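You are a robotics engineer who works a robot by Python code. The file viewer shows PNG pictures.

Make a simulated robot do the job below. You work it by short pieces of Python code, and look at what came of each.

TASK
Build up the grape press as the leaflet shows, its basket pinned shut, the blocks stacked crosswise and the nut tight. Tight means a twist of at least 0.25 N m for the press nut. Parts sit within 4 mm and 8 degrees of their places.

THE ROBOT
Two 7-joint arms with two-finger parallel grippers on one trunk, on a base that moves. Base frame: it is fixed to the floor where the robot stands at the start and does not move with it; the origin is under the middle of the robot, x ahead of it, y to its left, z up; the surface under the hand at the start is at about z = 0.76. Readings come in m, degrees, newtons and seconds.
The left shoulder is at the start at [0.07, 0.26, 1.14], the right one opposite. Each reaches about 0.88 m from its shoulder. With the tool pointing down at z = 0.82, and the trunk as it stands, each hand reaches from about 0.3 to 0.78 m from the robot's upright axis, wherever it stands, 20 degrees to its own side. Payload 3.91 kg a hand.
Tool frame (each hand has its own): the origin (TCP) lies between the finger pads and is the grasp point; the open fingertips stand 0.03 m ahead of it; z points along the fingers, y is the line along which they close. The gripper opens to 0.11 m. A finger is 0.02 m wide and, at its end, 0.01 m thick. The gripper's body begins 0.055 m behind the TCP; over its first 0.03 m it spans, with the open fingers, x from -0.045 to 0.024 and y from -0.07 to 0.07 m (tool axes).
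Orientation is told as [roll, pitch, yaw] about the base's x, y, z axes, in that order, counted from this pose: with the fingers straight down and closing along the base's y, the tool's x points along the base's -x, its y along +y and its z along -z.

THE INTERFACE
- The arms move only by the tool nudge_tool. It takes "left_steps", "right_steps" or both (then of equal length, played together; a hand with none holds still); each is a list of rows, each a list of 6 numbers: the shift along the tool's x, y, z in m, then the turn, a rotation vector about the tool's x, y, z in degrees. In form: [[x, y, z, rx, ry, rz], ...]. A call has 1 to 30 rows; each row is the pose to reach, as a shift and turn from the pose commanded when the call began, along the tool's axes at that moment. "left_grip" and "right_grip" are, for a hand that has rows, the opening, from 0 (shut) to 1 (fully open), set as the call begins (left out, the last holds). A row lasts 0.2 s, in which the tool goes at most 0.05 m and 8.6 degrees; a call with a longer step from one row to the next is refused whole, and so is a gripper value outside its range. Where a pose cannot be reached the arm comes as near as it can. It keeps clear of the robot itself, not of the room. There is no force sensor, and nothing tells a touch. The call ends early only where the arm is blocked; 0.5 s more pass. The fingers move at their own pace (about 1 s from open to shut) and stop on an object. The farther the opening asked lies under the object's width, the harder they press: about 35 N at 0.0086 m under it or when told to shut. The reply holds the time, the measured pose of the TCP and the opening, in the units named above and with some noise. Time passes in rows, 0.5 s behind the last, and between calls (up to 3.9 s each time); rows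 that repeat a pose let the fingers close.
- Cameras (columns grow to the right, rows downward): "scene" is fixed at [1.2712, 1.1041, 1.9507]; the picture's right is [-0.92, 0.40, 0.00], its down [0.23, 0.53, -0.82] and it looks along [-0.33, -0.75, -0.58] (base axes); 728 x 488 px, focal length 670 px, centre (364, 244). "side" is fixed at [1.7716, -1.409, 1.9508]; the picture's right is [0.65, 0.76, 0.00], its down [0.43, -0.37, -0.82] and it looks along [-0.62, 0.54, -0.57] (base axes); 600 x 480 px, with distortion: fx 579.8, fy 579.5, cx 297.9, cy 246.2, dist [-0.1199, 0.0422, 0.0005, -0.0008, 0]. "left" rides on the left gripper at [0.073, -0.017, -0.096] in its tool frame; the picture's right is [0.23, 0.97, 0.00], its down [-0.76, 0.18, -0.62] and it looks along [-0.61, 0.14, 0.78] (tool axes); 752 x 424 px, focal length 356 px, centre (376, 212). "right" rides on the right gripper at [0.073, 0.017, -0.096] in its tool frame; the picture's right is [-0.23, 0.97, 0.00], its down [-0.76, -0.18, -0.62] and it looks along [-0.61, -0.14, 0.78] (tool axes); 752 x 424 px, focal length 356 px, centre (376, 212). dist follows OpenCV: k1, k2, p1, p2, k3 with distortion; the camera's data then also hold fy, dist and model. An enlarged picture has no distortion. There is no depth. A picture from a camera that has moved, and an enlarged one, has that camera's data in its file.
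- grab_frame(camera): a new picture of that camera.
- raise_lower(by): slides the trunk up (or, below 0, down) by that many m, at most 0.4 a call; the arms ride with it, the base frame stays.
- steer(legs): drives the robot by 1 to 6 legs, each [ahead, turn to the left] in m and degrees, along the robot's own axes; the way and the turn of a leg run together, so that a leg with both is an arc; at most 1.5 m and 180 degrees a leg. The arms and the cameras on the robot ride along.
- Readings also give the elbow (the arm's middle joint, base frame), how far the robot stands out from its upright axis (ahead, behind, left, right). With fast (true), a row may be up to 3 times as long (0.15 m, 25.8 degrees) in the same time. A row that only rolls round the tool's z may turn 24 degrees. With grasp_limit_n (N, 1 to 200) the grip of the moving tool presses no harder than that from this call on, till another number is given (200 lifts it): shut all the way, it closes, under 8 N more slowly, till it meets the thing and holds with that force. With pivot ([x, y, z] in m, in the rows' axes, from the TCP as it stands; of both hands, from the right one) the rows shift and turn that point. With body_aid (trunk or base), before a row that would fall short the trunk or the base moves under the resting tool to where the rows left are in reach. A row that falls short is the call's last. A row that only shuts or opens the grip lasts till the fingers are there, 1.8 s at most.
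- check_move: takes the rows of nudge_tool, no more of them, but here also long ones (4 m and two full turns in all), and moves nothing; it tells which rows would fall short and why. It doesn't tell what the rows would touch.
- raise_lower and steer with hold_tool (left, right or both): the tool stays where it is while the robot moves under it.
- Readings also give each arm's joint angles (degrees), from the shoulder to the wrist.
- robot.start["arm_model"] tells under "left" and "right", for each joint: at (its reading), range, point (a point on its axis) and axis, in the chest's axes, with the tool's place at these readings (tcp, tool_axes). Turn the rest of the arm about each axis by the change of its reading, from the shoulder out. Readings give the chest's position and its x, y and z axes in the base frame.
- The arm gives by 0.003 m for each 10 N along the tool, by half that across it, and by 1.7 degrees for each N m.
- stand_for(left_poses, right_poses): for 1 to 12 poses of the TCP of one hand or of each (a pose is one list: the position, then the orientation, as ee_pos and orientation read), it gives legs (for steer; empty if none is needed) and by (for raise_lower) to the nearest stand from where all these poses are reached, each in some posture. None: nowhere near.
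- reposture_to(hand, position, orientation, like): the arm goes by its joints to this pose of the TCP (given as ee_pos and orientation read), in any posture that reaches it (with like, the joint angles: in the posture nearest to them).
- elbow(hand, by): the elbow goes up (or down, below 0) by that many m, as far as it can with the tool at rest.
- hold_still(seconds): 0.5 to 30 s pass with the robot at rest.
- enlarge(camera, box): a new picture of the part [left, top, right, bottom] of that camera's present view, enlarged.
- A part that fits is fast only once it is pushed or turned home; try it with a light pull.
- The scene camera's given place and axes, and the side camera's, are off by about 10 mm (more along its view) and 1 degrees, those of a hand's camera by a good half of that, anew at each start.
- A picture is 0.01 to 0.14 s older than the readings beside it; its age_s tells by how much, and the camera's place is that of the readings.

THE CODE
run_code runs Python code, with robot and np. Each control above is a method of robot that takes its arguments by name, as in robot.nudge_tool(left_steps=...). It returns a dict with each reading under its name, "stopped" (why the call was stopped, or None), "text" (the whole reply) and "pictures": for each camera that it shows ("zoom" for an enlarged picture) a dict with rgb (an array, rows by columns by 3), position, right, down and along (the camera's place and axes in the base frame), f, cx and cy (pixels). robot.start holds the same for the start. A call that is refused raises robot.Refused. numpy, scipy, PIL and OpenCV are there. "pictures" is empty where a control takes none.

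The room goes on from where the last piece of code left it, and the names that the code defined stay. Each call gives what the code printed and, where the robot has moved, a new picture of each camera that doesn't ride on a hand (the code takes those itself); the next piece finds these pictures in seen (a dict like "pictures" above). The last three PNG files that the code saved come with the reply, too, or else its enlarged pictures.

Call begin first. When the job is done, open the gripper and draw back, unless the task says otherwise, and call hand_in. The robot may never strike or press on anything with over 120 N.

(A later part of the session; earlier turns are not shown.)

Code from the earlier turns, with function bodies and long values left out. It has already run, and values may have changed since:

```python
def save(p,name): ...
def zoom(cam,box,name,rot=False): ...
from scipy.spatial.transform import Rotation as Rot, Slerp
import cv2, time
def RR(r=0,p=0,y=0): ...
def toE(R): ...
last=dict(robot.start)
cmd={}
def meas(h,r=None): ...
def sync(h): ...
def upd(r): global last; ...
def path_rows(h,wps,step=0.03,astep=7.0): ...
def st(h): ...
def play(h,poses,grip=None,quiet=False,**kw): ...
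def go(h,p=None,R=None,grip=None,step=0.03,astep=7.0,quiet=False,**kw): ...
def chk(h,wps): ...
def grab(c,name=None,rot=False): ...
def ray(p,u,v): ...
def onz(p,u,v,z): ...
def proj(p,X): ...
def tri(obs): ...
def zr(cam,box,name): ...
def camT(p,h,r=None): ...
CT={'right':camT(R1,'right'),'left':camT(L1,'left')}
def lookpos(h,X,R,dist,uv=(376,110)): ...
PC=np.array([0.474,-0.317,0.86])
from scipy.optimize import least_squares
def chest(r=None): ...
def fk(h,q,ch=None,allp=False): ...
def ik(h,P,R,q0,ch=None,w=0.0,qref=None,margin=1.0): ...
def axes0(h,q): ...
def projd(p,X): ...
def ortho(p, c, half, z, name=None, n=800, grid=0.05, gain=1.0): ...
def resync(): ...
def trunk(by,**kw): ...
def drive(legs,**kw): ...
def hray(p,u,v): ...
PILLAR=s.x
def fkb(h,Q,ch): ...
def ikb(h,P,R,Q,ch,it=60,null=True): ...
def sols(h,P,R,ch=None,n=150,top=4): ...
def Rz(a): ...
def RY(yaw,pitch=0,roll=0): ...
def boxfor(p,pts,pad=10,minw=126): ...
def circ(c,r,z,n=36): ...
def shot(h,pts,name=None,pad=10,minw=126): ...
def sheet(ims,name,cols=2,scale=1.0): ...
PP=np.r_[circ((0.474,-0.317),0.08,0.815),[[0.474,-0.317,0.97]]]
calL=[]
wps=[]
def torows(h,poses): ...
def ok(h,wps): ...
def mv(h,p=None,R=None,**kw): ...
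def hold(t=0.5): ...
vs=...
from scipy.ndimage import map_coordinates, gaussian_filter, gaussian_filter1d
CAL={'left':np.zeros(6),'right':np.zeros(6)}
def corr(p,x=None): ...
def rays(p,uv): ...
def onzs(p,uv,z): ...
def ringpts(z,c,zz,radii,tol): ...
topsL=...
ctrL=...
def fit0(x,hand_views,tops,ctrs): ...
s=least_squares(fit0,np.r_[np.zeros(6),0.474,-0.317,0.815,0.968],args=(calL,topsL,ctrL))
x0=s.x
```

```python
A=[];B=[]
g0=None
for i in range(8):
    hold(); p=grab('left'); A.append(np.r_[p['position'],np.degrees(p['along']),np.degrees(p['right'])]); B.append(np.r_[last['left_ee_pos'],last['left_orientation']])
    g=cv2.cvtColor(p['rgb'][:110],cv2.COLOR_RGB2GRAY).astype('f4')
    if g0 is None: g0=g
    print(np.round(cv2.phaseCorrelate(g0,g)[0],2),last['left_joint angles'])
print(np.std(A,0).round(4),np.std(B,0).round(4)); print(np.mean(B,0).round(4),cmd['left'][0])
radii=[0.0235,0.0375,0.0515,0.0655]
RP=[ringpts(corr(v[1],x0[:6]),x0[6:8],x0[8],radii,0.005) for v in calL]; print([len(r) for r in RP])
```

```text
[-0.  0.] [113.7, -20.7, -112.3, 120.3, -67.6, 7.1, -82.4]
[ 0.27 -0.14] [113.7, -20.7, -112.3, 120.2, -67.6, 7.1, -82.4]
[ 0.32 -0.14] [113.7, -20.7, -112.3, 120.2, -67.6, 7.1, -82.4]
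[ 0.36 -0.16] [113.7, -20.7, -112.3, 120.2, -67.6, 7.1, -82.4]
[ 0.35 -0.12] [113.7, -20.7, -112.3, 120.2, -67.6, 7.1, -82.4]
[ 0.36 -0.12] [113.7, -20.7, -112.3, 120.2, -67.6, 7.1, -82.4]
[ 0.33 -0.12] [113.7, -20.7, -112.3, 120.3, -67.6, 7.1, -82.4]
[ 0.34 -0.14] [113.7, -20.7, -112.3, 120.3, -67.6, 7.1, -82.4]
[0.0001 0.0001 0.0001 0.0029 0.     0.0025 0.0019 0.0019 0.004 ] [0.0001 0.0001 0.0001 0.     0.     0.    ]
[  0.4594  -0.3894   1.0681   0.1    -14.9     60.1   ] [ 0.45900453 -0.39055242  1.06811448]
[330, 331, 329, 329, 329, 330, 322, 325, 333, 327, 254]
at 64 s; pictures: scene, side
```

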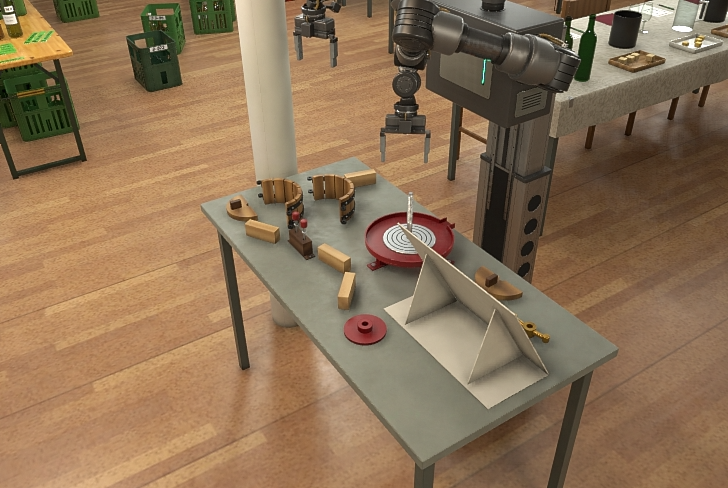

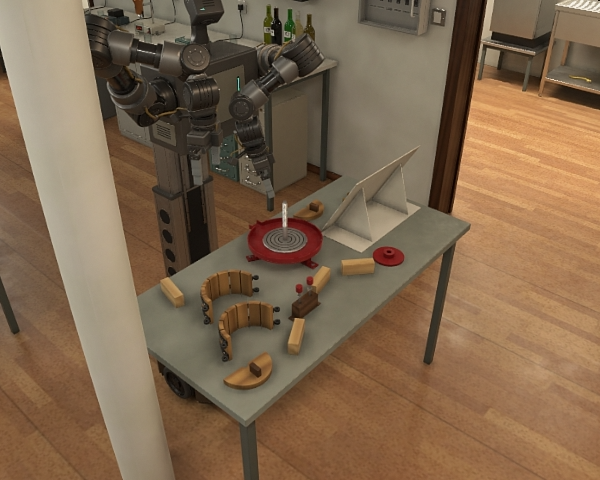

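```python
CN={}
for h,sg in [('left',-1),('right',1)]:
    al=np.array([-0.073,-sg*0.017,0.096]); al/=np.linalg.norm(al)
    rt=np.cross([0,0,1],al); rt/=-np.linalg.norm(rt); 
    if rt[1]<0: rt=-rt
    dn=np.cross(al,rt); CN[h]=(np.array([0.073,sg*0.017,-0.096]),np.c_[rt,dn,al])
print(CN['left'][1].round(4),CT['left'][1].round(4))
def withpose(p,pose,h):
    q=dict(p); q['position']=pose[0]+pose[1]@CN[h][0]; q['right'],q['down'],q['along']=(pose[1]@CN[h][1]).T; return q
def fit1(x,V,RP,tops):
    r=[]
    for p,rp,t in zip(V,RP,tops):
        p=corr(p,x[:6]); X=onzs(p,rp[:,:2],x[8])
        r.append((np.hypot(X[:,0]-x[6],X[:,1]-x[7])-(x[10]+x[11]*rp[:,2]))*1000*np.sqrt(6/len(rp)))
        o,d=ray(p,*t); r.append(np.cross(np.array([x[6],x[7],x[9]])-o,d)*1000)
    return np.concatenate(r+[x[:3]*50,x[3:6]*0.5])
for nm,V in [('pic',[v[1] for v in calL]),('meas',[withpose(v[1],v[2],'left') for v in calL]),('cmd',[withpose(v[1],v[3],'left') for v in calL])]:
    s=least_squares(fit1,np.r_[x0,0.0235,0.014],args=(V,RP,topsL),x_scale=np.r_[[.001]*3,[.1]*3,[.001]*6]);print(nm,s.x.round(4).tolist(),round(s.cost,2))
    print(np.sqrt(np.diag(np.linalg.inv(s.jac.T@s.jac))).round(4)*0.5)
```

```text
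[[ 0.2268 -0.7677 -0.5994]
 [ 0.9739  0.1788  0.1396]
 [-0.     -0.6154  0.7882]] [[ 0.2261 -0.7621 -0.6068]
 [ 0.9741  0.1784  0.1388]
 [ 0.0024 -0.6224  0.7827]]
pic [-0.0053, 0.0009, -0.0084, 0.2714, 0.0505, 0.5711, 0.4703, -0.3238, 0.8175, 0.9711, 0.0234, 0.014] 13.74
[3.500e-04 6.500e-04 5.500e-04 9.275e-02 5.710e-02 3.965e-02 1.000e-04
 1.000e-04 5.000e-04 5.500e-04 1.000e-04 5.000e-05]
meas [-0.0054, 0.0027, -0.0099, -0.235, 0.0141, 0.57, 0.4712, -0.3241, 0.8206, 0.974, 0.0234, 0.0139] 7.93
[3.500e-04 6.500e-04 5.500e-04 9.280e-02 5.710e-02 3.975e-02 1.000e-04
 1.000e-04 5.000e-04 5.500e-04 1.000e-04 5.000e-05]
cmd [-0.0072, 0.0021, -0.0086, -0.2098, 0.3634, 0.3514, 0.4712, -0.3244, 0.8197, 0.973, 0.0234, 0.0139] 17.65
[3.500e-04 6.500e-04 5.500e-04 9.275e-02 5.710e-02 3.985e-02 1.000e-04
 1.000e-04 5.000e-04 6.000e-04 1.000e-04 5.000e-05]
at 64 s; pictures: none, as the robot has not moved
```

```python
for h,sg in [('left',-1),('right',1)]:
    tl=np.radians(38.5); az=np.arctan2(0.017,0.073)
    al=np.array([-np.sin(tl)*np.cos(az),-sg*np.sin(tl)*np.sin(az),np.cos(tl)])
    rt=np.array([-sg*np.sin(az),np.cos(az),0]); dn=np.cross(al,rt); CN[h]=(np.array([0.073,sg*0.017,-0.096]),np.c_[rt,dn,al])
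print(CN['left'][1].round(4))
def picpose(p,h):
    C=np.c_[p['right'],p['down'],p['along']]; U,_,Vt=np.linalg.svd(C); R=U@Vt@CN[h][1].T
    return np.array(p['position'])-R@CN[h][0],R
def blend(ps,w):
    w=np.array(w,float)/sum(w)
    return sum(a*p[0] for a,p in zip(w,ps)),Rot.from_matrix([p[1] for p in ps]).mean(weights=w).as_matrix()
for v in calL:
    a=picpose(v[1],'left'); b=v[2]; c=v[3]
    print((1000*(a[0]-b[0])).round(1),np.degrees(Rot.from_matrix(a[1]@b[1].T).as_rotvec()).round(2),(1000*(b[0]-c[0])).round(1),np.degrees(Rot.from_matrix(b[1]@c[1].T).as_rotvec()).round(2))
for w in [(1,0,0),(0,1,0),(1,1,0),(1,2,0),(1,1,1),(1,2,1),(2,2,1),(0,2,1)]:
    V=[withpose(v[1],blend([picpose(v[1],'left'),v[2],v[3]],w),'left') for v in calL]
    s=least_squares(fit1,np.r_[x0,0.0235,0.014],args=(V,RP,topsL),x_scale=np.r_[[.001]*3,[.1]*3,[.001]*6]);print(w,s.x.round(4).tolist(),round(s.cost,2))
def grip(h,g,n=2,**kw):
    a={h+'_steps':[[0]*6]*n,h+'_grip':float(g)}
    r=upd(robot.nudge_tool(**a,**kw)); return r[h+'_gripper_width']
FL=[]
for g in [1,0.5,0.0]:
    w=grip('left',g,4); print(w)
    FL.append((w,robot.enlarge(camera='left',box=[190,70,590,296])['pictures']['zoom'],meas('left')))
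sheet([f[1] for f in FL],'a.png')
```

```text
[[ 0.2268 -0.7622 -0.6063]
 [ 0.9739  0.1775  0.1412]
 [ 0.     -0.6225  0.7826]]
[-0.3 -0.5 -0.8] [ 0.13 -0.06  0.13] [-0.6  0.9 -0.1] [-0.22  0.03 -0.08]
[0.8 0.3 0.8] [ 0.07  0.03 -0.04] [ 0.1  1.5 -1. ] [-0.28  0.1   0.  ]
[-1.4  1.2 -0.1] [0.12 0.13 0.14] [0.3 0.5 0.5] [-0.14  0.04 -0.02]
[0.3 0.4 0.5] [ 0.12 -0.03  0.11] [-0.2  0.9  0.1] [-0.08  0.12 -0.1 ]
[-1.  -0.1  0. ] [-0.07  0.11  0.  ] [ 0.5 -0.  -1.8] [-0.08 -0.06  0.08]
[-1.9  1.3 -0.5] [-0.05  0.1   0.11] [ 1.4 -0.7 -1.8] [-0.1   0.2  -0.12]
[-0.7  0.7 -0.2] [0.07 0.13 0.04] [ 0.7  1.4 -1.4] [-0.28  0.1  -0.  ]
[-0.3  0.3  0.8] [-0.06  0.07  0.11] [-0.8 -0.3 -0.8] [-0.16  0.15 -0.11]
[-0.8  0.6 -0.3] [ 0.05  0.1  -0.01] [ 0.   0.2 -0.1] [-0.1  -0.17  0.1 ]
[-1.8  1.2 -0.8] [0.04 0.04 0.08] [1.9 0.3 1.6] [-0.2  -0.03  0.  ]
[-0.4  1.5 -0.7] [-0.1   0.03 -0.06] [-0.  -0.9  1.5] [0.13 0.03 0.13]
(1, 0, 0) [-0.0053, 0.0009, -0.0084, 0.2714, 0.0505, 0.5711, 0.4703, -0.3238, 0.8175, 0.9711, 0.0234, 0.014] 13.74
(0, 1, 0) [-0.0054, 0.0028, -0.0099, 0.2792, 0.0116, 0.5703, 0.4712, -0.3241, 0.8206, 0.9739, 0.0234, 0.0139] 7.93
(1, 1, 0) [-0.0054, 0.0018, -0.0092, 0.2753, 0.031, 0.5707, 0.4707, -0.3239, 0.819, 0.9725, 0.0234, 0.014] 6.46
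(1, 2, 0) [-0.0054, 0.0021, -0.0094, 0.2766, 0.0245, 0.5706, 0.4709, -0.324, 0.8196, 0.973, 0.0234, 0.014] 5.98
(1, 1, 1) [-0.006, 0.0019, -0.009, 0.2844, 0.1414, 0.4983, 0.4709, -0.3241, 0.8193, 0.9727, 0.0234, 0.0139] 7.59
(1, 2, 1) [-0.0058, 0.0021, -0.0092, 0.2832, 0.1088, 0.5164, 0.471, -0.3241, 0.8196, 0.973, 0.0234, 0.0139] 6.76
(2, 2, 1) [-0.0057, 0.0019, -0.0091, 0.2807, 0.0972, 0.5273, 0.4708, -0.324, 0.8192, 0.9726, 0.0234, 0.0139] 6.82
(0, 2, 1) [-0.006, 0.0026, -0.0095, 0.2876, 0.1279, 0.4982, 0.4712, -0.3242, 0.8203, 0.9736, 0.0234, 0.0139] 8.13
0.1099
0.0556
0.0003
at 69 s; pictures: scene, side, a.png
```

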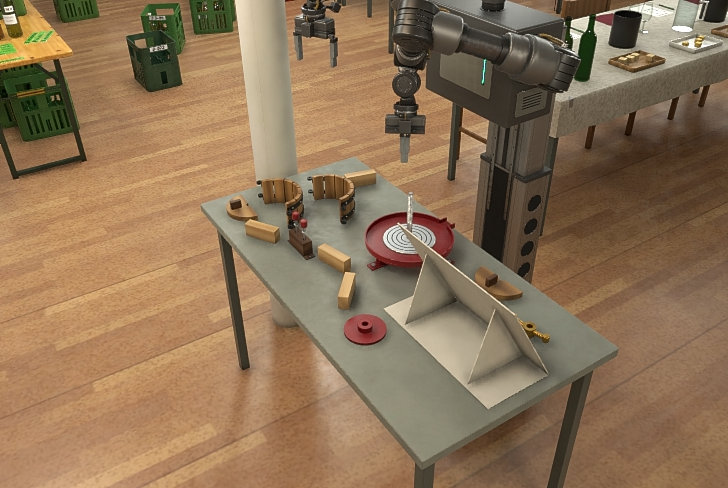

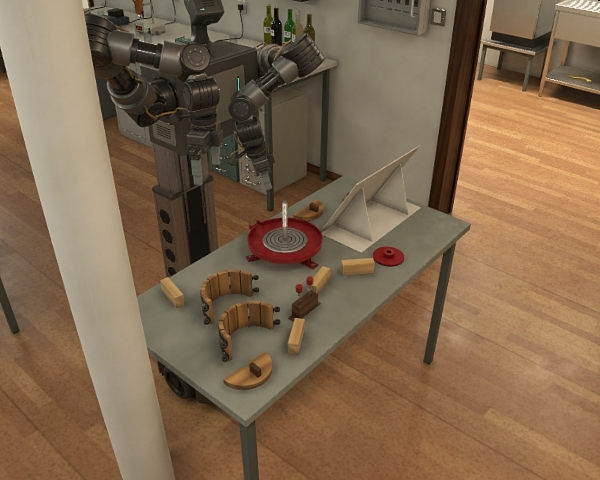

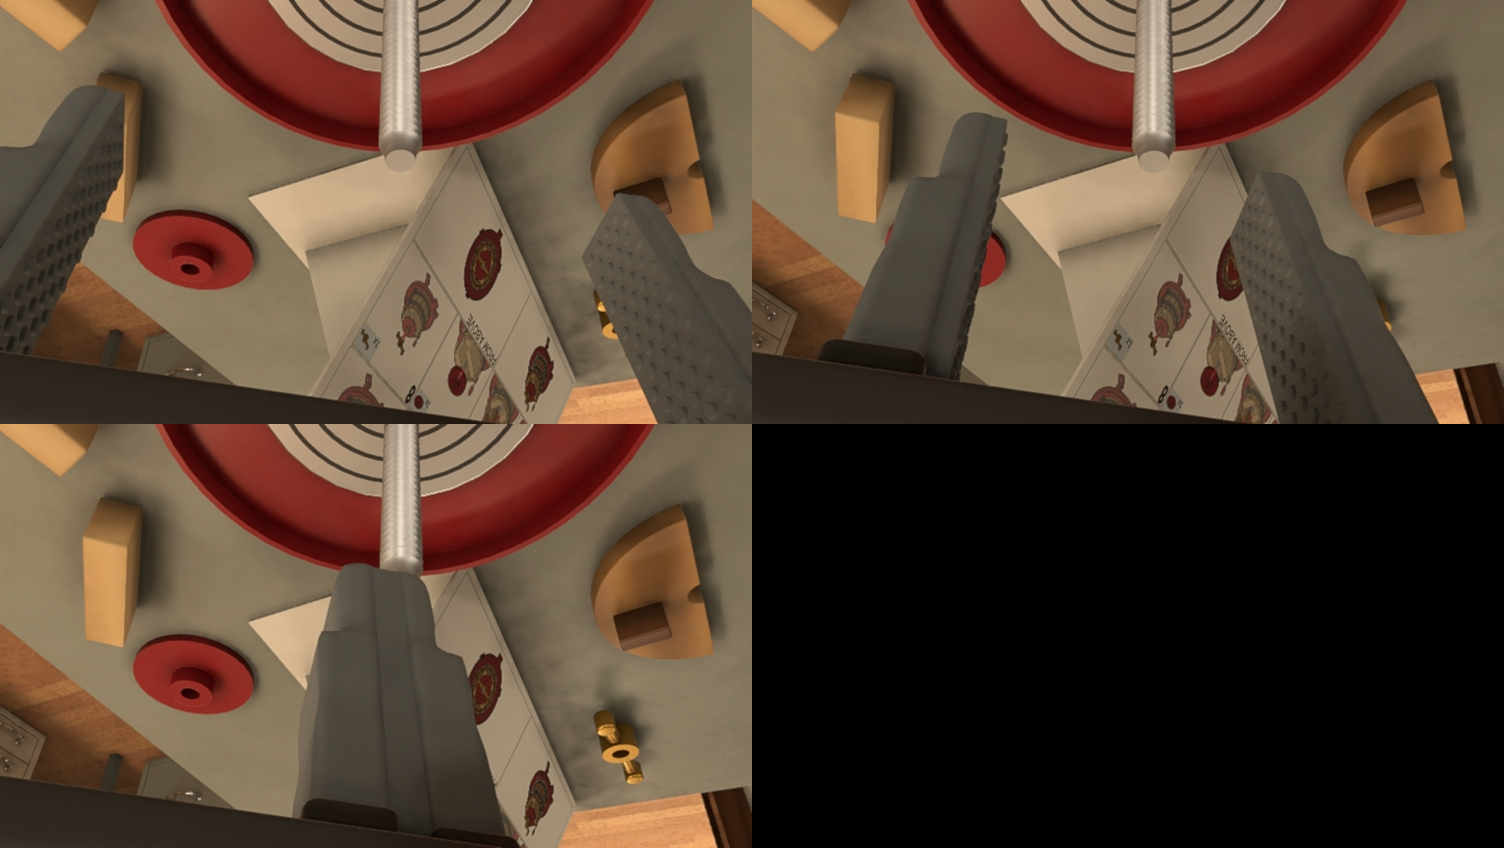

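```python
I3=(np.zeros(3),np.eye(3))
def fingercheck(h,FL,x,obs):
    out=[]
    for k,uv,sg in obs:
        p=corr(withpose(FL[k][1],I3,h),x); o,d=ray(p,*uv); y=sg*FL[k][0]/2
        print(k,sg,'on pad plane',(o+d*(y-o[1])/d[1]).round(4),'at z=.03',(o+d*(0.03-o[2])/d[2]).round(4))
xl=np.array([-0.0054, 0.0021, -0.0094, 0.2766, 0.0245, 0.5706])
obsL=[(0,(616,194),1),(1,(508,172),1),(0,(583,258),1),(1,(479,238),1),(0,(124,93),-1),(1,(255,119),-1),(2,(377,146),1)]
fingercheck('left',FL,xl,obsL)
```

```text
0 1 on pad plane [0.0099 0.055  0.0252] at z=.03 [0.0075 0.0578 0.03  ]
1 1 on pad plane [0.0111 0.0278 0.023 ] at z=.03 [0.0076 0.0306 0.03  ]
0 1 on pad plane [-0.0083  0.055   0.0243] at z=.03 [-0.012   0.0584  0.03  ]
1 1 on pad plane [-0.0075  0.0278  0.0235] at z=.03 [-0.0117  0.0304  0.03  ]
0 -1 on pad plane [ 0.0108 -0.055   0.0246] at z=.03 [ 0.0081 -0.0563  0.03  ]
1 -1 on pad plane [ 0.0147 -0.0278  0.0169] at z=.03 [ 0.0082 -0.0283  0.03  ]
2 1 on pad plane [0.0051 0.0002 0.0348] at z=.03 [ 0.0075 -0.0006  0.03  ]
at 69 s; pictures: none, as the robot has not moved
```

```python
CAL['left']=xl
AX=np.array([0.4709,-0.3240]); ZD=0.8196; ZS=0.973
def pose(h):   # best estimate of the present pose
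    return meas(h)
def pic(h,box=None,name=None):
    p=robot.grab_frame(camera=h)['pictures'][h] if box is None else robot.enlarge(camera=h,box=[int(b) for b in box])['pictures']['zoom']
    ps=blend([picpose(p,h),meas(h)],(1,2))
    q=withpose(p,ps,h); q['hand']=h; q['pose']=ps
    q=corr(q)
    if name: save(q,name)
    return q
def snap(h,pts,name=None,pad=10,minw=126):
    f=withpose({'f':355.8,'cx':376,'cy':212,'rgb':np.zeros((424,752,1))},meas(h),h); f=corr(f,CAL[h])
    return pic(h,boxfor(f,np.atleast_2d(pts),pad,minw),name)
def leafdist(X):
    # distance-like measure to the leaflet stand (slanted sheet and its props)
    n=np.array([0.988,0.157]); t=np.array([-0.157,0.988])
    u=X[:,:2]@n; v=X[:,:2]@t; z=X[:,2]
    dv=np.maximum(np.maximum(-0.26-v,v-0.17),0)
    a=np.array([0.44,0.76]); b=np.array([0.587,1.024]); c=np.array([0.635,0.76])
    P=np.c_[u,z]
    def seg(a,b):
        s=np.clip((P-a)@(b-a)/((b-a)@(b-a)),0,1); return np.linalg.norm(P-a-s[:,None]*(b-a),axis=1)
    return np.hypot(np.minimum(seg(a,b),seg(b,c)),dv)
def handpts(w=0.11):
    P=[]
    for sg in (1,-1):
        for z,t in [(0.026,0.009),(0.01,0.01),(0,0.015),(-0.02,0.017),(-0.04,0.02),(-0.055,0.022)]:
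            for x in (-0.011,0.011):
                P+= [[x,sg*w/2,z],[x,sg*(w/2+t),z]]
    for z in (-0.055,-0.085,-0.11):
        for y in np.linspace(-0.075,0.075,7):
            for x in (-0.045,-0.01,0.024): P.append([x,y,z])
    for x in (0.045,0.07,0.095):
        for y in (-0.04,0,0.04):
            for z in (-0.085,-0.12): P.append([x,y,z])
    return np.array(P)
def clear(h,wps,w=0.11):
    m=[9,9,9]
    for p,R in path_rows(h,wps,0.02,10):
        X=p+handpts(w)@R.T
        m[0]=min(m[0],leafdist(X).min()); m[1]=min(m[1],(np.hypot(*(X[:,:2]-PILLAR[:2]).T)-0.08).min())
        m[2]=min(m[2],np.hypot(np.maximum(np.hypot(*(X[:,:2]-AX).T)-0.008,0),np.maximum(X[:,2]-ZS,0)).min())
    return np.round(m,3)
print(leafdist(np.array([[0.6167,-0.1595,1.019],[0.555,0.24,1.024],[0.472,-0.145,0.76]])))
W=[([0.42,-0.05,1.2],RY(100))]; print(clear('left',W))
mv('left',*W[0],grip=1)
print(sols('right',[0.56,-0.56,1.2],RY(99)))
```

```text
[3.68617144e-05 8.56214784e-04 3.11994183e-03]
[0.153 0.558 0.092]
CHECK: left hand would fall short: row 3, 4 (row 3: joint 3, 4 at its end (1 is at the shoulder); short by 0.083 m and 9.0 degrees; another posture of the arm reaches the last pose; with body_aid the robot looks for a place from which the rows are in reach)
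Traceback (most recent call last):
  File "code27", line 48, in <module>
    mv('left',*W[0],grip=1)
    ~~^^^^^^^^^^^^^^^^^^^^^
  File "code20", line 20, in mv
    if not ok(h,[(p,R)]): raise RuntimeError('unreachable')
                          ^^^^^^^^^^^^^^^^^^^^^^^^^^^^^^^^^
RuntimeError: unreachable
at 69 s; pictures: scene, side
```

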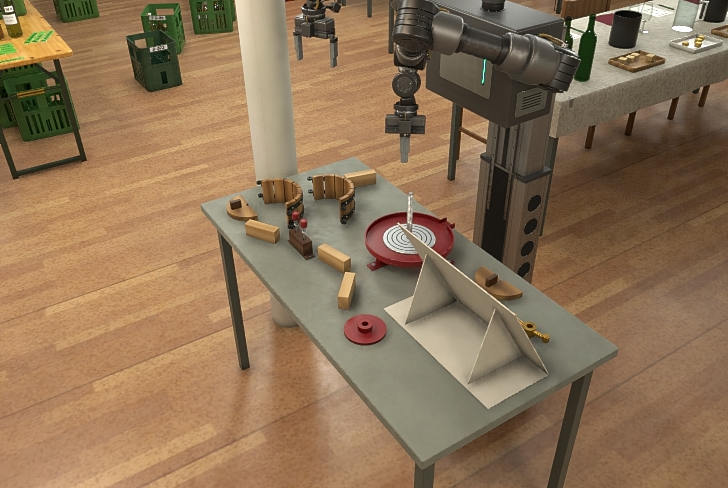

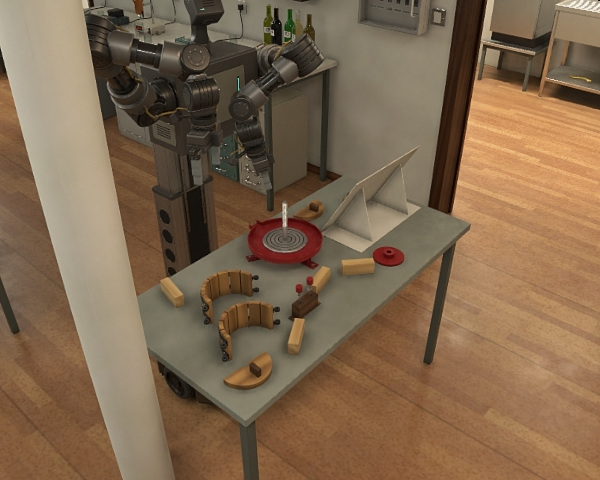

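```python
W=[([0.55,-0.02,1.22],RY(120))]; print(clear('left',W))
mv('left',*W[0],grip=1)
print(sols('right',[0.58,-0.56,1.2],RY(99)))
print(sols('right',[0.58,-0.56,1.2],RY(0)))
```

```text
[0.114 0.554 0.09 ]
left pos [0.5501, -0.0202, 1.2177] ori [0.1, -0.1, 120.0] w 0.11 q [131.6, 43.8, -124.9, 112.4, -75.4, 25.2, -96.3] t 71.9
[(16, [131, 27, -120, 127, -61, 23, 97], [0.54, -0.78, 1.55])]
[(7, [132, 27, -122, 127, -59, 23, -164], [0.53, -0.78, 1.56])]
at 72 s; pictures: scene, side
```

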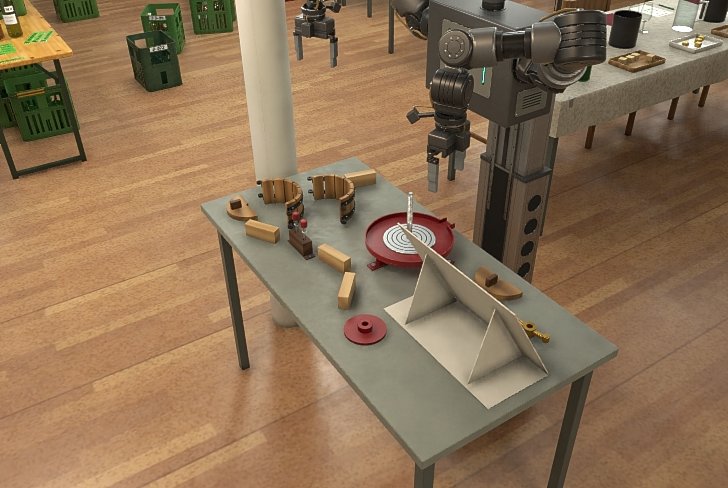

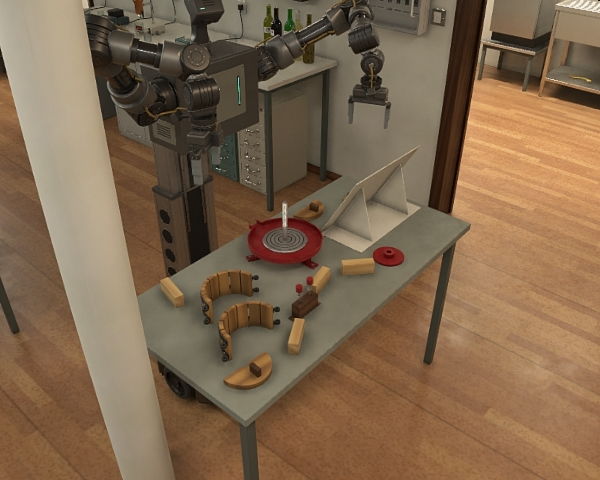

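```python
q0=np.array(last['right_joint angles']); q1=np.array([131, 27, -120, 127, -61, 23, 97.])
Q=q0+(q1-q0)*np.linspace(0,1,11)[:,None]
p,r,A,Pp=fkb('right',Q,chest())
for i in range(11):
    X=np.r_[p[i]+handpts()@r[i].T]
    print(p[i].round(2),Pp[i,3].round(2),Pp[i,5].round(2),round((np.hypot(*(X[:,:2]-PILLAR[:2]).T)-0.08).min(),3),round((np.hypot(*(Pp[i,:,:2]-PILLAR[:2]).T)-0.08).min(),3))
```

```text
[ 0.6  -0.69  1.28] [ 0.43 -0.88  1.6 ] [ 0.6  -0.69  1.47] 0.245 0.241
[ 0.59 -0.78  1.29] [ 0.36 -0.95  1.58] [ 0.57 -0.8   1.48] 0.159 0.229
[ 0.57 -0.82  1.27] [ 0.31 -1.01  1.52] [ 0.54 -0.87  1.45] 0.108 0.172
[ 0.56 -0.82  1.23] [ 0.29 -1.04  1.45] [ 0.53 -0.91  1.4 ] 0.093 0.149
[ 0.57 -0.79  1.2 ] [ 0.31 -1.05  1.37] [ 0.54 -0.9   1.35] 0.119 0.15
[ 0.58 -0.72  1.18] [ 0.36 -1.04  1.32] [ 0.57 -0.85  1.31] 0.172 0.165
[ 0.58 -0.64  1.17] [ 0.43 -1.01  1.3 ] [ 0.6  -0.78  1.3 ] 0.235 0.178
[ 0.57 -0.58  1.18] [ 0.5  -0.96  1.32] [ 0.61 -0.7   1.31] 0.286 0.14
[ 0.56 -0.54  1.18] [ 0.54 -0.9   1.38] [ 0.61 -0.63  1.34] 0.332 0.147
[ 0.56 -0.53  1.18] [ 0.56 -0.84  1.46] [ 0.59 -0.58  1.36] 0.359 0.192
[ 0.58 -0.56  1.2 ] [ 0.53 -0.78  1.55] [ 0.58 -0.56  1.39] 0.363 0.257
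at 72 s; pictures: none, as the robot has not moved
```

```python
def repost(h,p,R,like=None):
    a=dict(hand=h,position=[float(x) for x in p],orientation=[float(x) for x in toE(R)])
    if like is not None: a['like']=[float(x) for x in like]
    r=upd(robot.reposture_to(**a)); sync(h)
    if not r.get('stopped'): cmd[h]=(np.array(p,float),R)
    st(h); return r
r=repost('right',[0.58,-0.56,1.2],RY(99),q1); print(r['text'])
```

```text
Traceback (most recent call last):
  File "code30", line 8, in <module>
    r=repost('right',[0.58,-0.56,1.2],RY(99),q1); print(r['text'])
  File "code30", line 5, in repost
    r=upd(robot.reposture_to(**a)); sync(h)
          ~~~~~~~~~~~~~~~~~~^^^^^
Refused: it found no way there; nothing moved
at 72 s; pictures: scene, side
```

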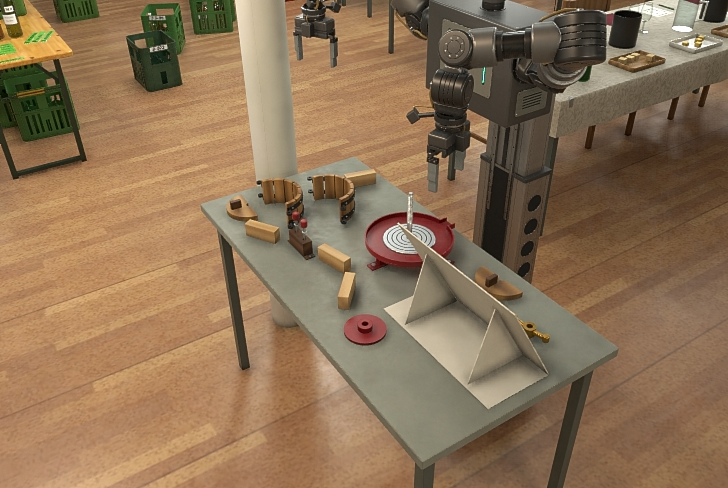

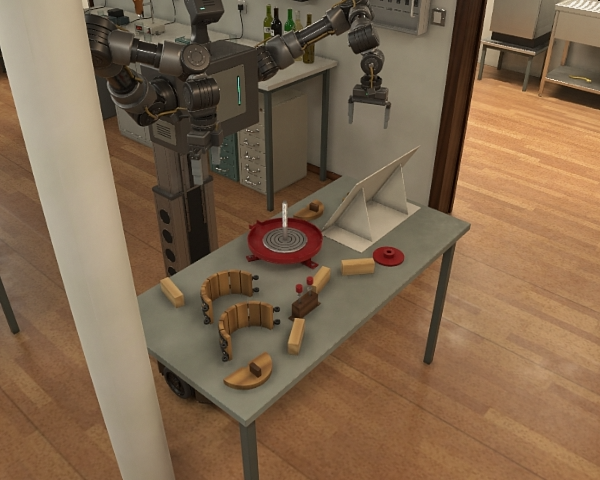

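```python
def simq(h,qa,qb,n=8):
    Q=np.array(qa)+(np.array(qb)-np.array(qa))*np.linspace(0,1,n)[:,None]
    p,r,A,Pp=fkb(h,Q,chest())
    hp=min((np.hypot(*((p[i]+handpts()@r[i].T)[:,:2]-PILLAR[:2]).T)-0.08).min() for i in range(n))
    ap=(np.hypot(Pp[...,0]-PILLAR[0],Pp[...,1]-PILLAR[1])-0.08).min()
    return round(hp,3),round(ap,3),p[:,2].min().round(3),p[-1].round(3)
def toq(h,q):
    p,R=fk(h,q); return repost(h,p,R,q)
qa=[10,110,0,128,-45,30,125]; qb=[60,75,-50,128,-50,25,110]; qc=[131,27,-120,127,-61,23,97]
print(simq('right',last['right_joint angles'],qa),simq('right',qa,qb),simq('right',qb,qc))
```

```text
(np.float64(0.143), np.float64(0.18), np.float64(1.259), array([ 0.586, -0.76 ,  1.259])) (np.float64(0.141), np.float64(0.169), np.float64(1.196), array([ 0.587, -0.626,  1.196])) (np.float64(0.25), np.float64(0.138), np.float64(1.184), array([ 0.582, -0.56 ,  1.202]))
at 72 s; pictures: none, as the robot has not moved
```

```python
for q in [qa,qb,qc]:
    try: toq('right',q)
    except robot.Refused as e: print('refused',q,e); break
```

```text
right pos [0.5847, -0.7587, 1.2592] ori [24.9, -28.5, 22.8] w 0.1099 q [10.2, 109.6, 0.6, 128.1, -45.7, 30.0, 125.2] t 73.8
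right pos [0.5862, -0.6259, 1.1953] ori [42.5, -42.1, 35.3] w 0.1099 q [57.4, 74.5, -47.0, 128.0, -50.8, 24.8, 109.8] t 76.1
right pos [0.5801, -0.5593, 1.2026] ori [0.0, 0.2, 98.3] w 0.1099 q [129.0, 27.9, -116.4, 127.0, -64.5, 23.2, 97.0] t 79.0
at 79 s; pictures: scene, side
```

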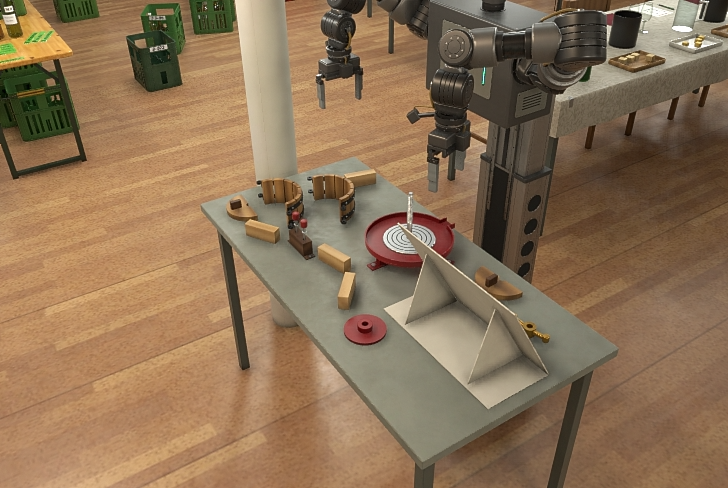

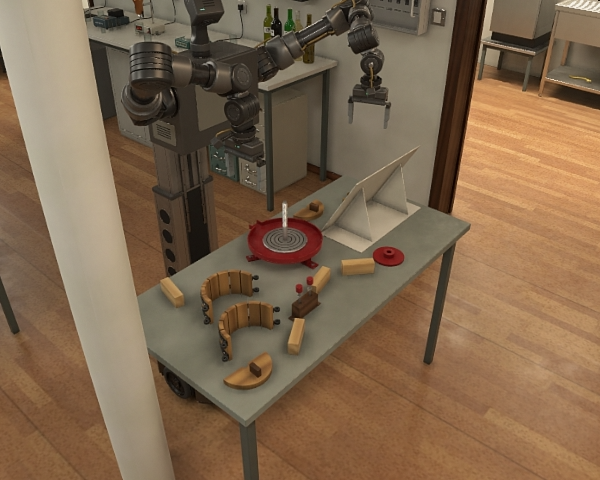

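```python
calR=[]
PC=np.array([AX[0],AX[1],0.87]); PP=np.r_[circ(AX,0.08,ZD),[[AX[0],AX[1],ZS+0.005]]]
vs=[(90,-20,0.36,(376,190)),(110,0,0.33,(376,130)),(140,5,0.43,(150,80)),(170,-15,0.35,(376,150)),(200,10,0.30,(376,140)),(230,0,0.42,(600,70)),(270,5,0.35,(376,130)),(320,10,0.35,(376,130)),(360,5,0.36,(350,130))]
for yaw,pit,dist,uv in vs:
    R=RY(yaw,pit); p=lookpos('right',PC,R,dist,uv); p[2]=max(p[2],1.04)
    c=clear('right',[(p,R)]); print(p.round(3),c)
    if c.min()<0.035 or not ok('right',[(p,R)]): continue
    mv('right',p,R); hold(1.0)
    calR.append(shot('right',PP)+(meas('right'),cmd['right']))
sheet([c[1] for c in calR],'a.png')
```

```text
[ 0.441 -0.512  1.04 ] [0.338 0.365 0.17 ]
CHECK: right hand would fall short: row 2, 3 (row 2: joint 3, 4 at its end (1 is at the shoulder); short by 0.009 m and 1.0 degrees; the last pose is in reach with the trunk moved by 0.05 m; with body_aid the robot looks for a place from which the rows are in reach)
[ 0.479 -0.391  1.072] [0.207 0.378 0.094]
right pos [0.4805, -0.3921, 1.0707] ori [-0.2, -0.2, 110.0] w 0.1099 q [110.8, -4.6, -114.0, 123.2, -57.5, 4.0, 113.6] t 81.7
[ 0.302 -0.474  1.123] [0.222 0.539 0.092]
CHECK: right hand would fall short: row 2, 3 (row 2: joint 4 at its end (1 is at the shoulder); short by 0.019 m and 3.0 degrees; no clear posture reaches the last pose from here; it does with the base -0.1 m ahead and 0.0 to the left and the trunk moved by -0.15; with body_aid the robot looks for a place from which the rows are in reach)
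[ 0.607 -0.369  1.051] [0.138 0.534 0.096]
right pos [0.6073, -0.3688, 1.0512] ori [0.1, -15.2, 170.0] w 0.1099 q [106.9, -1.9, -126.4, 88.9, -47.3, 31.8, 22.6] t 85.2
[ 0.503 -0.327  1.049] [0.128 0.569 0.062]
right pos [0.5045, -0.3257, 1.0483] ori [0.1, 10.1, -159.7] w 0.1099 q [111.1, -15.3, -118.3, 113.2, -55.5, -2.7, 24.2] t 87.8
[ 0.367 -0.136  1.121] [0.146 0.637 0.067]
CHECK: right hand would fall short: row 2, 3 (row 2: joint 2, 5 at its end (1 is at the shoulder); short by 0.052 m and 6.0 degrees; no clear posture reaches the last pose from here; it does with the tool turned by [19.0, 23.0, 0.0] degrees about the base axes; with body_aid the robot looks for a place from which the rows are in reach)
[ 0.488 -0.269  1.095] [0.123 0.622 0.068]
right pos [0.4884, -0.2696, 1.0954] ori [-0.1, 4.9, -89.8] w 0.1099 q [118.2, -18.0, -116.9, 103.9, -45.3, 14.8, -48.1] t 91.5
[ 0.455 -0.289  1.099] [0.124 0.656 0.106]
right pos [0.4557, -0.2877, 1.0991] ori [-0.1, 10.0, -40.0] w 0.1099 q [118.8, -14.2, -116.8, 110.2, -38.8, 16.6, -94.9] t 95.3
[ 0.419 -0.281  1.103] [0.156 0.658 0.107]
right pos [0.4189, -0.2797, 1.1033] ori [0.2, 4.9, 0.1] w 0.1099 q [121.0, -21.2, -112.4, 109.4, -44.9, 19.7, -129.0] t 97.9
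at 99 s; pictures: scene, side, a.png
```

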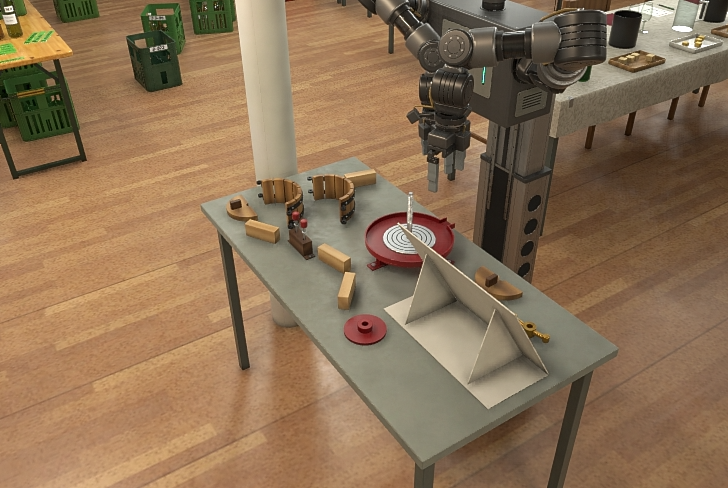

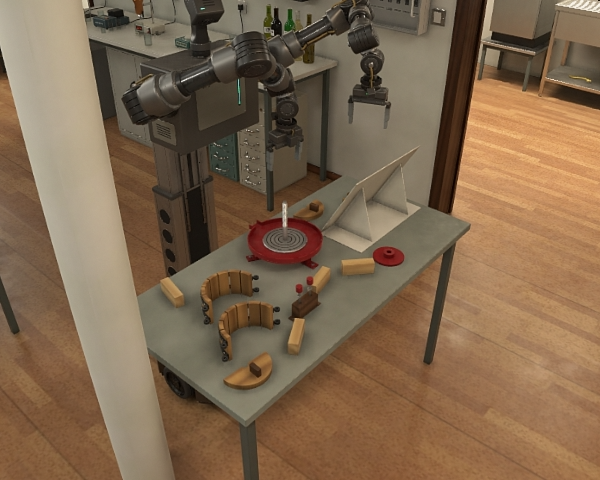

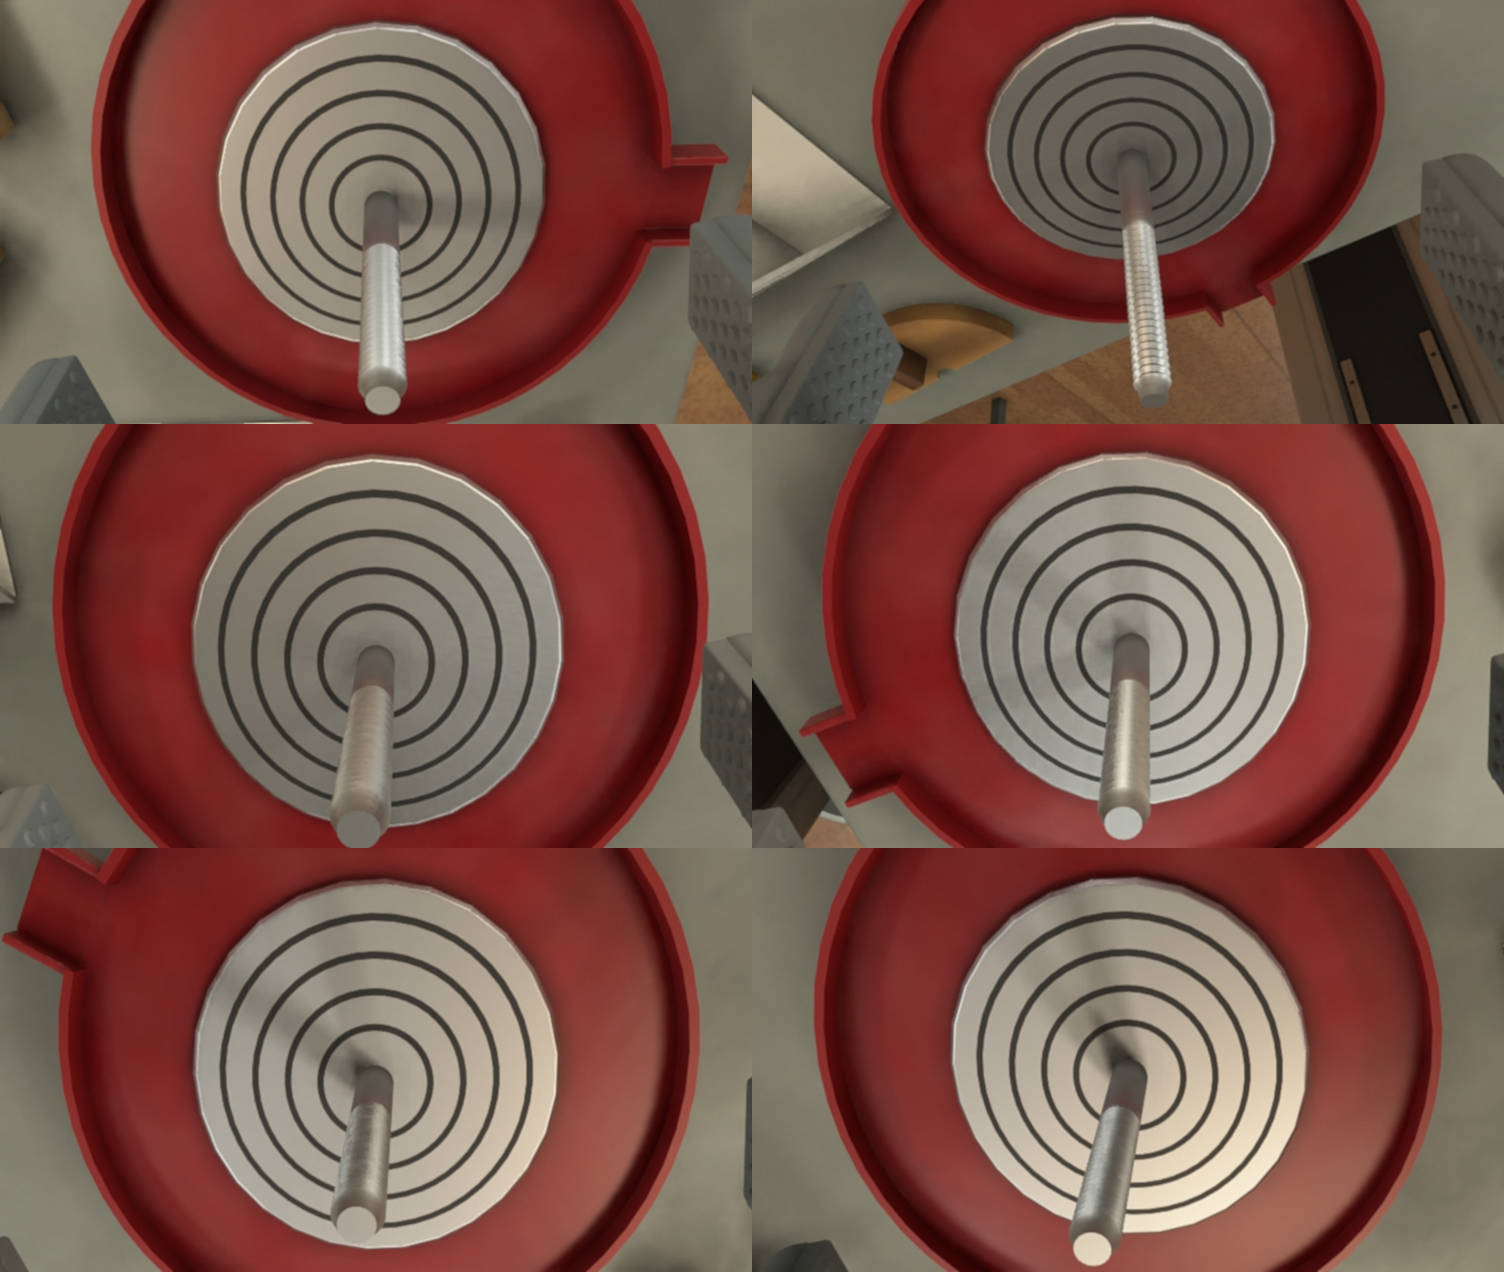

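```python
vs=[(300,0,0.42,(610,60)),(250,0,0.42,(130,90)),(185,-25,0.38,(376,190)),(140,-20,0.36,(376,170))]
for yaw,pit,dist,uv in vs:
    R=RY(yaw,pit); p=lookpos('right',PC,R,dist,uv); p[2]=max(p[2],1.04)
    c=clear('right',[(p,R)]); print(p.round(3),c)
    if c.min()<0.035 or not ok('right',[(p,R)]): continue
    mv('right',p,R); hold(1.0)
    calR.append(shot('right',PP)+(meas('right'),cmd['right']))
sheet([c[1] for c in calR[6:]],'a.png')
FR=[]
for g in [0.0,0.5,1]:
    w=grip('right',g,4); print(w)
    FR.append((w,robot.enlarge(camera='right',box=[170,70,570,296])['pictures']['zoom'],meas('right')))
sheet([f[1] for f in FR],'b.png')
```

```text
[ 0.257 -0.368  1.12 ] [0.211 0.67  0.122]
CHECK: right hand would fall short: row 3, 4 (row 3: joint 2 at its end (1 is at the shoulder); short by 0.025 m and 7.0 degrees; the last pose is in reach with the trunk moved by -0.55 m; with body_aid the robot looks for a place from which the rows are in reach)
[ 0.687 -0.413  1.105] [0.14  0.532 0.109]
right pos [0.6876, -0.4162, 1.1049] ori [0.0, -0.2, -110.2] w 0.1099 q [111.8, 3.4, -122.7, 87.8, -59.6, 23.0, -66.6] t 102.6
[ 0.69  -0.337  1.04 ] [0.119 0.537 0.177]
CHECK: right hand would fall short: row 4 (row 4: joint 2, 3 at its end (1 is at the shoulder); short by 0.009 m and 6.0 degrees; another posture of the arm reaches the last pose; with body_aid the robot looks for a place from which the rows are in reach)
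[ 0.59  -0.457  1.04 ] [0.207 0.438 0.157]
right pos [0.5909, -0.4583, 1.0396] ori [-0.1, -20.0, 140.0] w 0.1099 q [91.6, 23.8, -101.9, 105.6, -65.5, 13.5, 41.9] t 107.3
0.0002
0.0553
0.1099
at 114 s; pictures: scene, side, a.png, b.png
```

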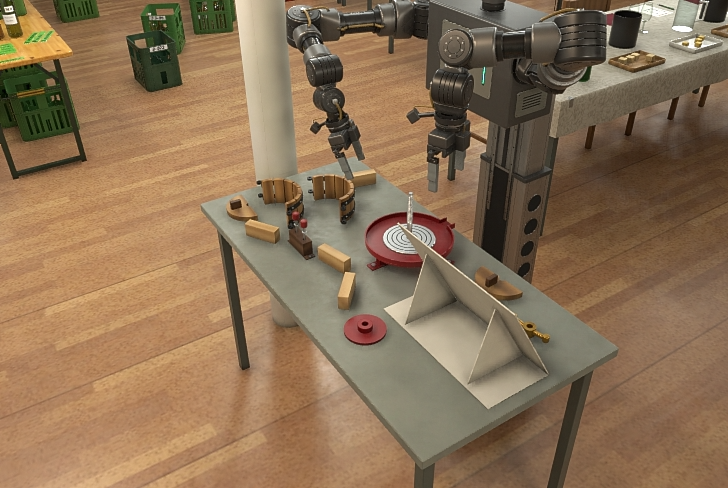

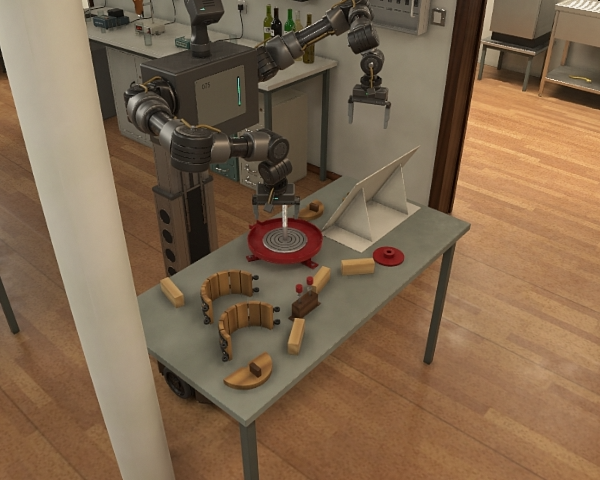

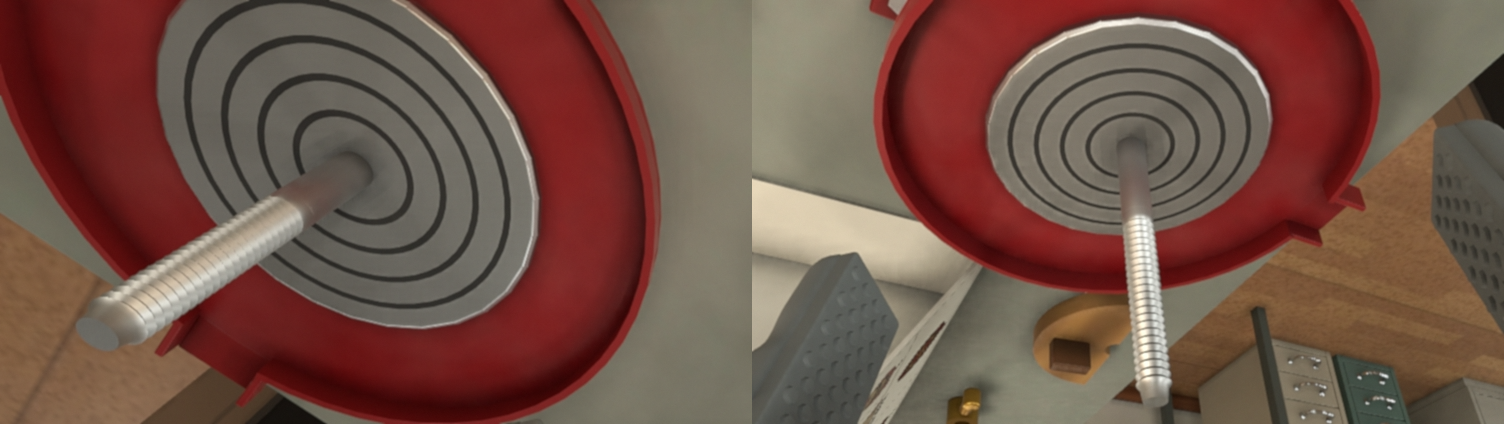

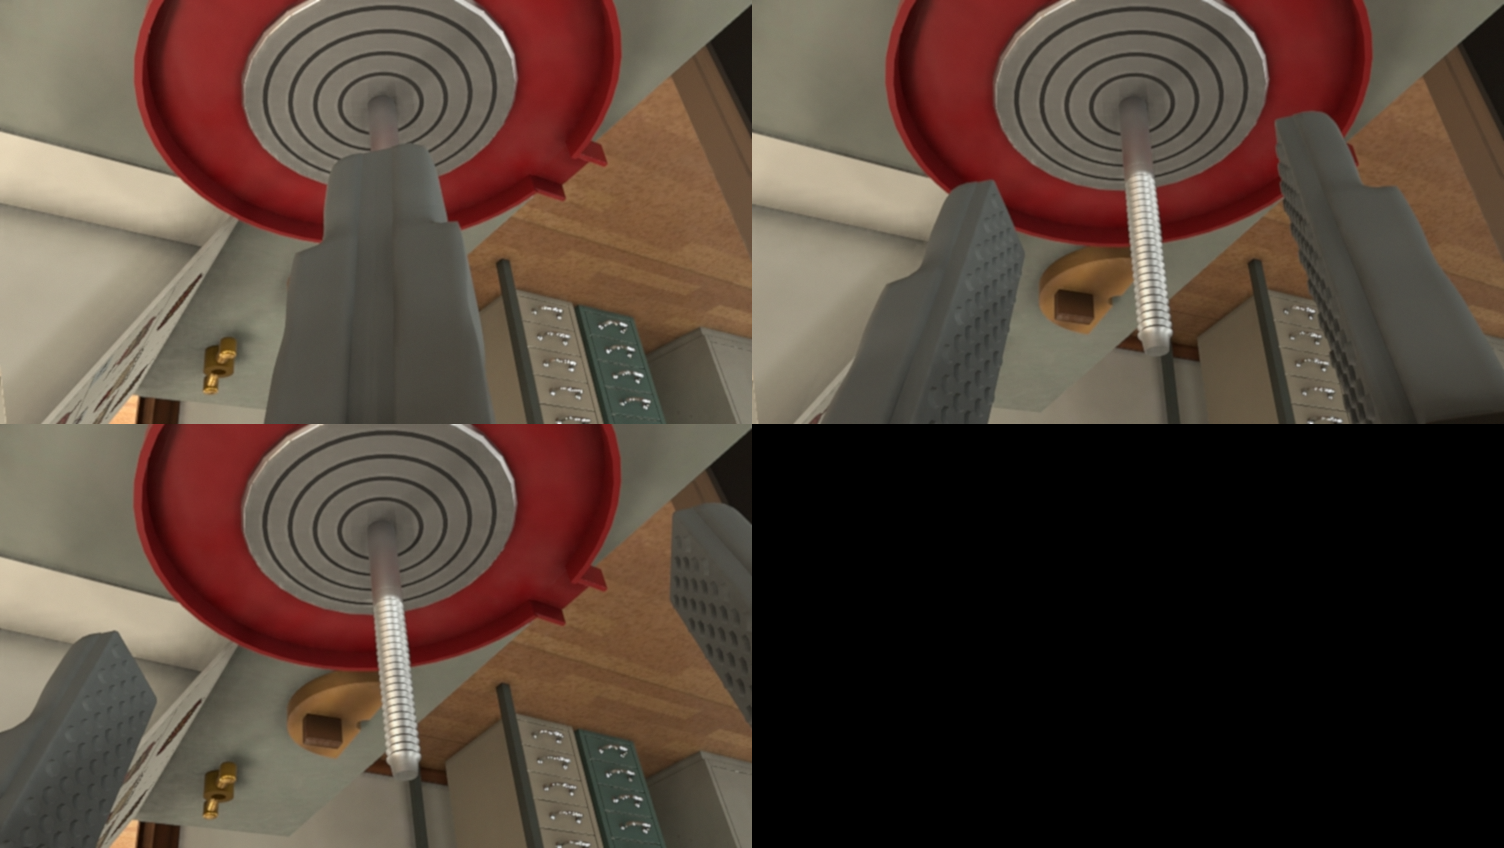

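```python
topsR=[(382,400),(1153-752,401),(358,829-424),(1123-752,822-424),(356,1223-848),(1092-752,1249-848),(97,333),(1155-752,399)]
ctrR=[(381,204),(1132-752,157),(376,659-424),(1132-752,647-424),(375,1080-848),(1130-752,1075-848),(353,167),(1131-752,146)]
s=least_squares(fit0,np.r_[np.zeros(6),AX,ZD,ZS],args=(calR,topsR,ctrR));print(s.x.round(4),np.abs(s.fun).max(),s.fun.std())
xr0=s.x
RPR=[ringpts(corr(v[1],xr0[:6]),xr0[6:8],xr0[8],radii,0.005) for v in calR]; print([len(r) for r in RPR])
VL=[withpose(v[1],blend([picpose(v[1],'left'),v[2]],(1,2)),'left') for v in calL]
VR=[withpose(v[1],blend([picpose(v[1],'right'),v[2]],(1,2)),'right') for v in calR]
# finger corners: (picture, uv, side, near(+1)/far(-1))
fL=[(0,(616,194),1,1),(1,(508,172),1,1),(0,(583,258),1,-1),(1,(479,238),1,-1),(0,(124,93),-1,1),(1,(255,119),-1,1),(2,(377,146),1,1)]
fR=[(2,(118,631-424),-1,1),(1,(994-752,180),-1,1),(2,(157,700-424),-1,-1),(1,(1025-752,254),-1,-1),(2,(673,512-424),1,1),(1,(1275-752,120),1,1),(2,(671,599-424),1,-1),(0,(379,149),1,1)]
def fres(h,F,obs,x,g):
    r=[]
    for k,uv,sg,nf in obs:
        p=corr(withpose(F[k][1],I3,h),x); o,d=ray(p,*uv)
        r.append(np.cross(np.array([nf*g[0],sg*(F[k][0]/2+(g[2] if F[k][0]>0.01 else 0)),g[1]])-o,d)*1000)
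    return np.concatenate(r)
def fit2(x):
    return np.r_[fit1(np.r_[x[:6],x[12:18]],VL,RP,topsL),fit1(np.r_[x[6:12],x[12:18]],VR,RPR,topsR),fres('left',FL,fL,x[:6],x[18:]),fres('right',FR,fR,x[6:12],x[18:])]
s=least_squares(fit2,np.r_[xl,xr0[:6],AX,ZD,ZS,0.0235,0.014,0.01,0.025,0],x_scale=np.r_[[.001]*3,[.1]*3,[.001]*3,[.1]*3,[.001]*9])
print(s.x.round(4).tolist(),s.cost); print((np.sqrt(np.diag(np.linalg.inv(s.jac.T@s.jac)))*0.5).round(4).tolist())
print(s.fun[-45:].round(1))
s2=least_squares(fit1,np.r_[xr0,0.0235,0.014],args=(VR,RPR,topsR),x_scale=np.r_[[.001]*3,[.1]*3,[.001]*6]);print(s2.x.round(4).tolist(),s2.cost)
```

```text
[ 8.000e-04 -5.100e-03  8.900e-03 -2.701e-01 -3.276e-01  3.830e-01
  4.708e-01 -3.241e-01  8.160e-01  9.702e-01] 1.4927383857781598 0.5759161515795045
[329, 331, 327, 328, 329, 331, 319, 329]
[-0.0057, 0.0015, -0.0081, 0.3257, 0.0786, 0.5368, -0.0001, -0.0027, 0.0081, 0.1186, -0.1853, 0.3018, 0.471, -0.3242, 0.8181, 0.9716, 0.0234, 0.0139, 0.0095, 0.0276, 0.0006] 12.42852917417537
[0.0002, 0.0005, 0.0004, 0.0724, 0.0405, 0.0382, 0.0003, 0.0005, 0.0005, 0.0785, 0.0505, 0.0552, 0.0001, 0.0001, 0.0004, 0.0004, 0.0001, 0.0, 0.0002, 0.0006, 0.0002]
[ 0.1 -0.2  0.1 -0.5 -0.1 -0.2 -0.3 -0.1 -0.1 -0.3  0.  -0.2 -0.1  0.3
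 -0.  -0.1  0.3 -0.1  1.3 -0.2  0.7 -0.2 -0.1 -0.2 -0.1 -0.  -0.1  0.
 -0.   0.   0.1 -0.2 -0.   0.2 -0.1  0.1  0.2 -0.1  0.1  0.1  0.   0.1
 -0.1  0.3 -0. ]
[0.0001, -0.0031, 0.0101, 0.2241, -0.2295, 0.2954, 0.4711, -0.3242, 0.8169, 0.9701, 0.0233, 0.0139] 2.1512135665940364
at 114 s; pictures: none, as the robot has not moved
```

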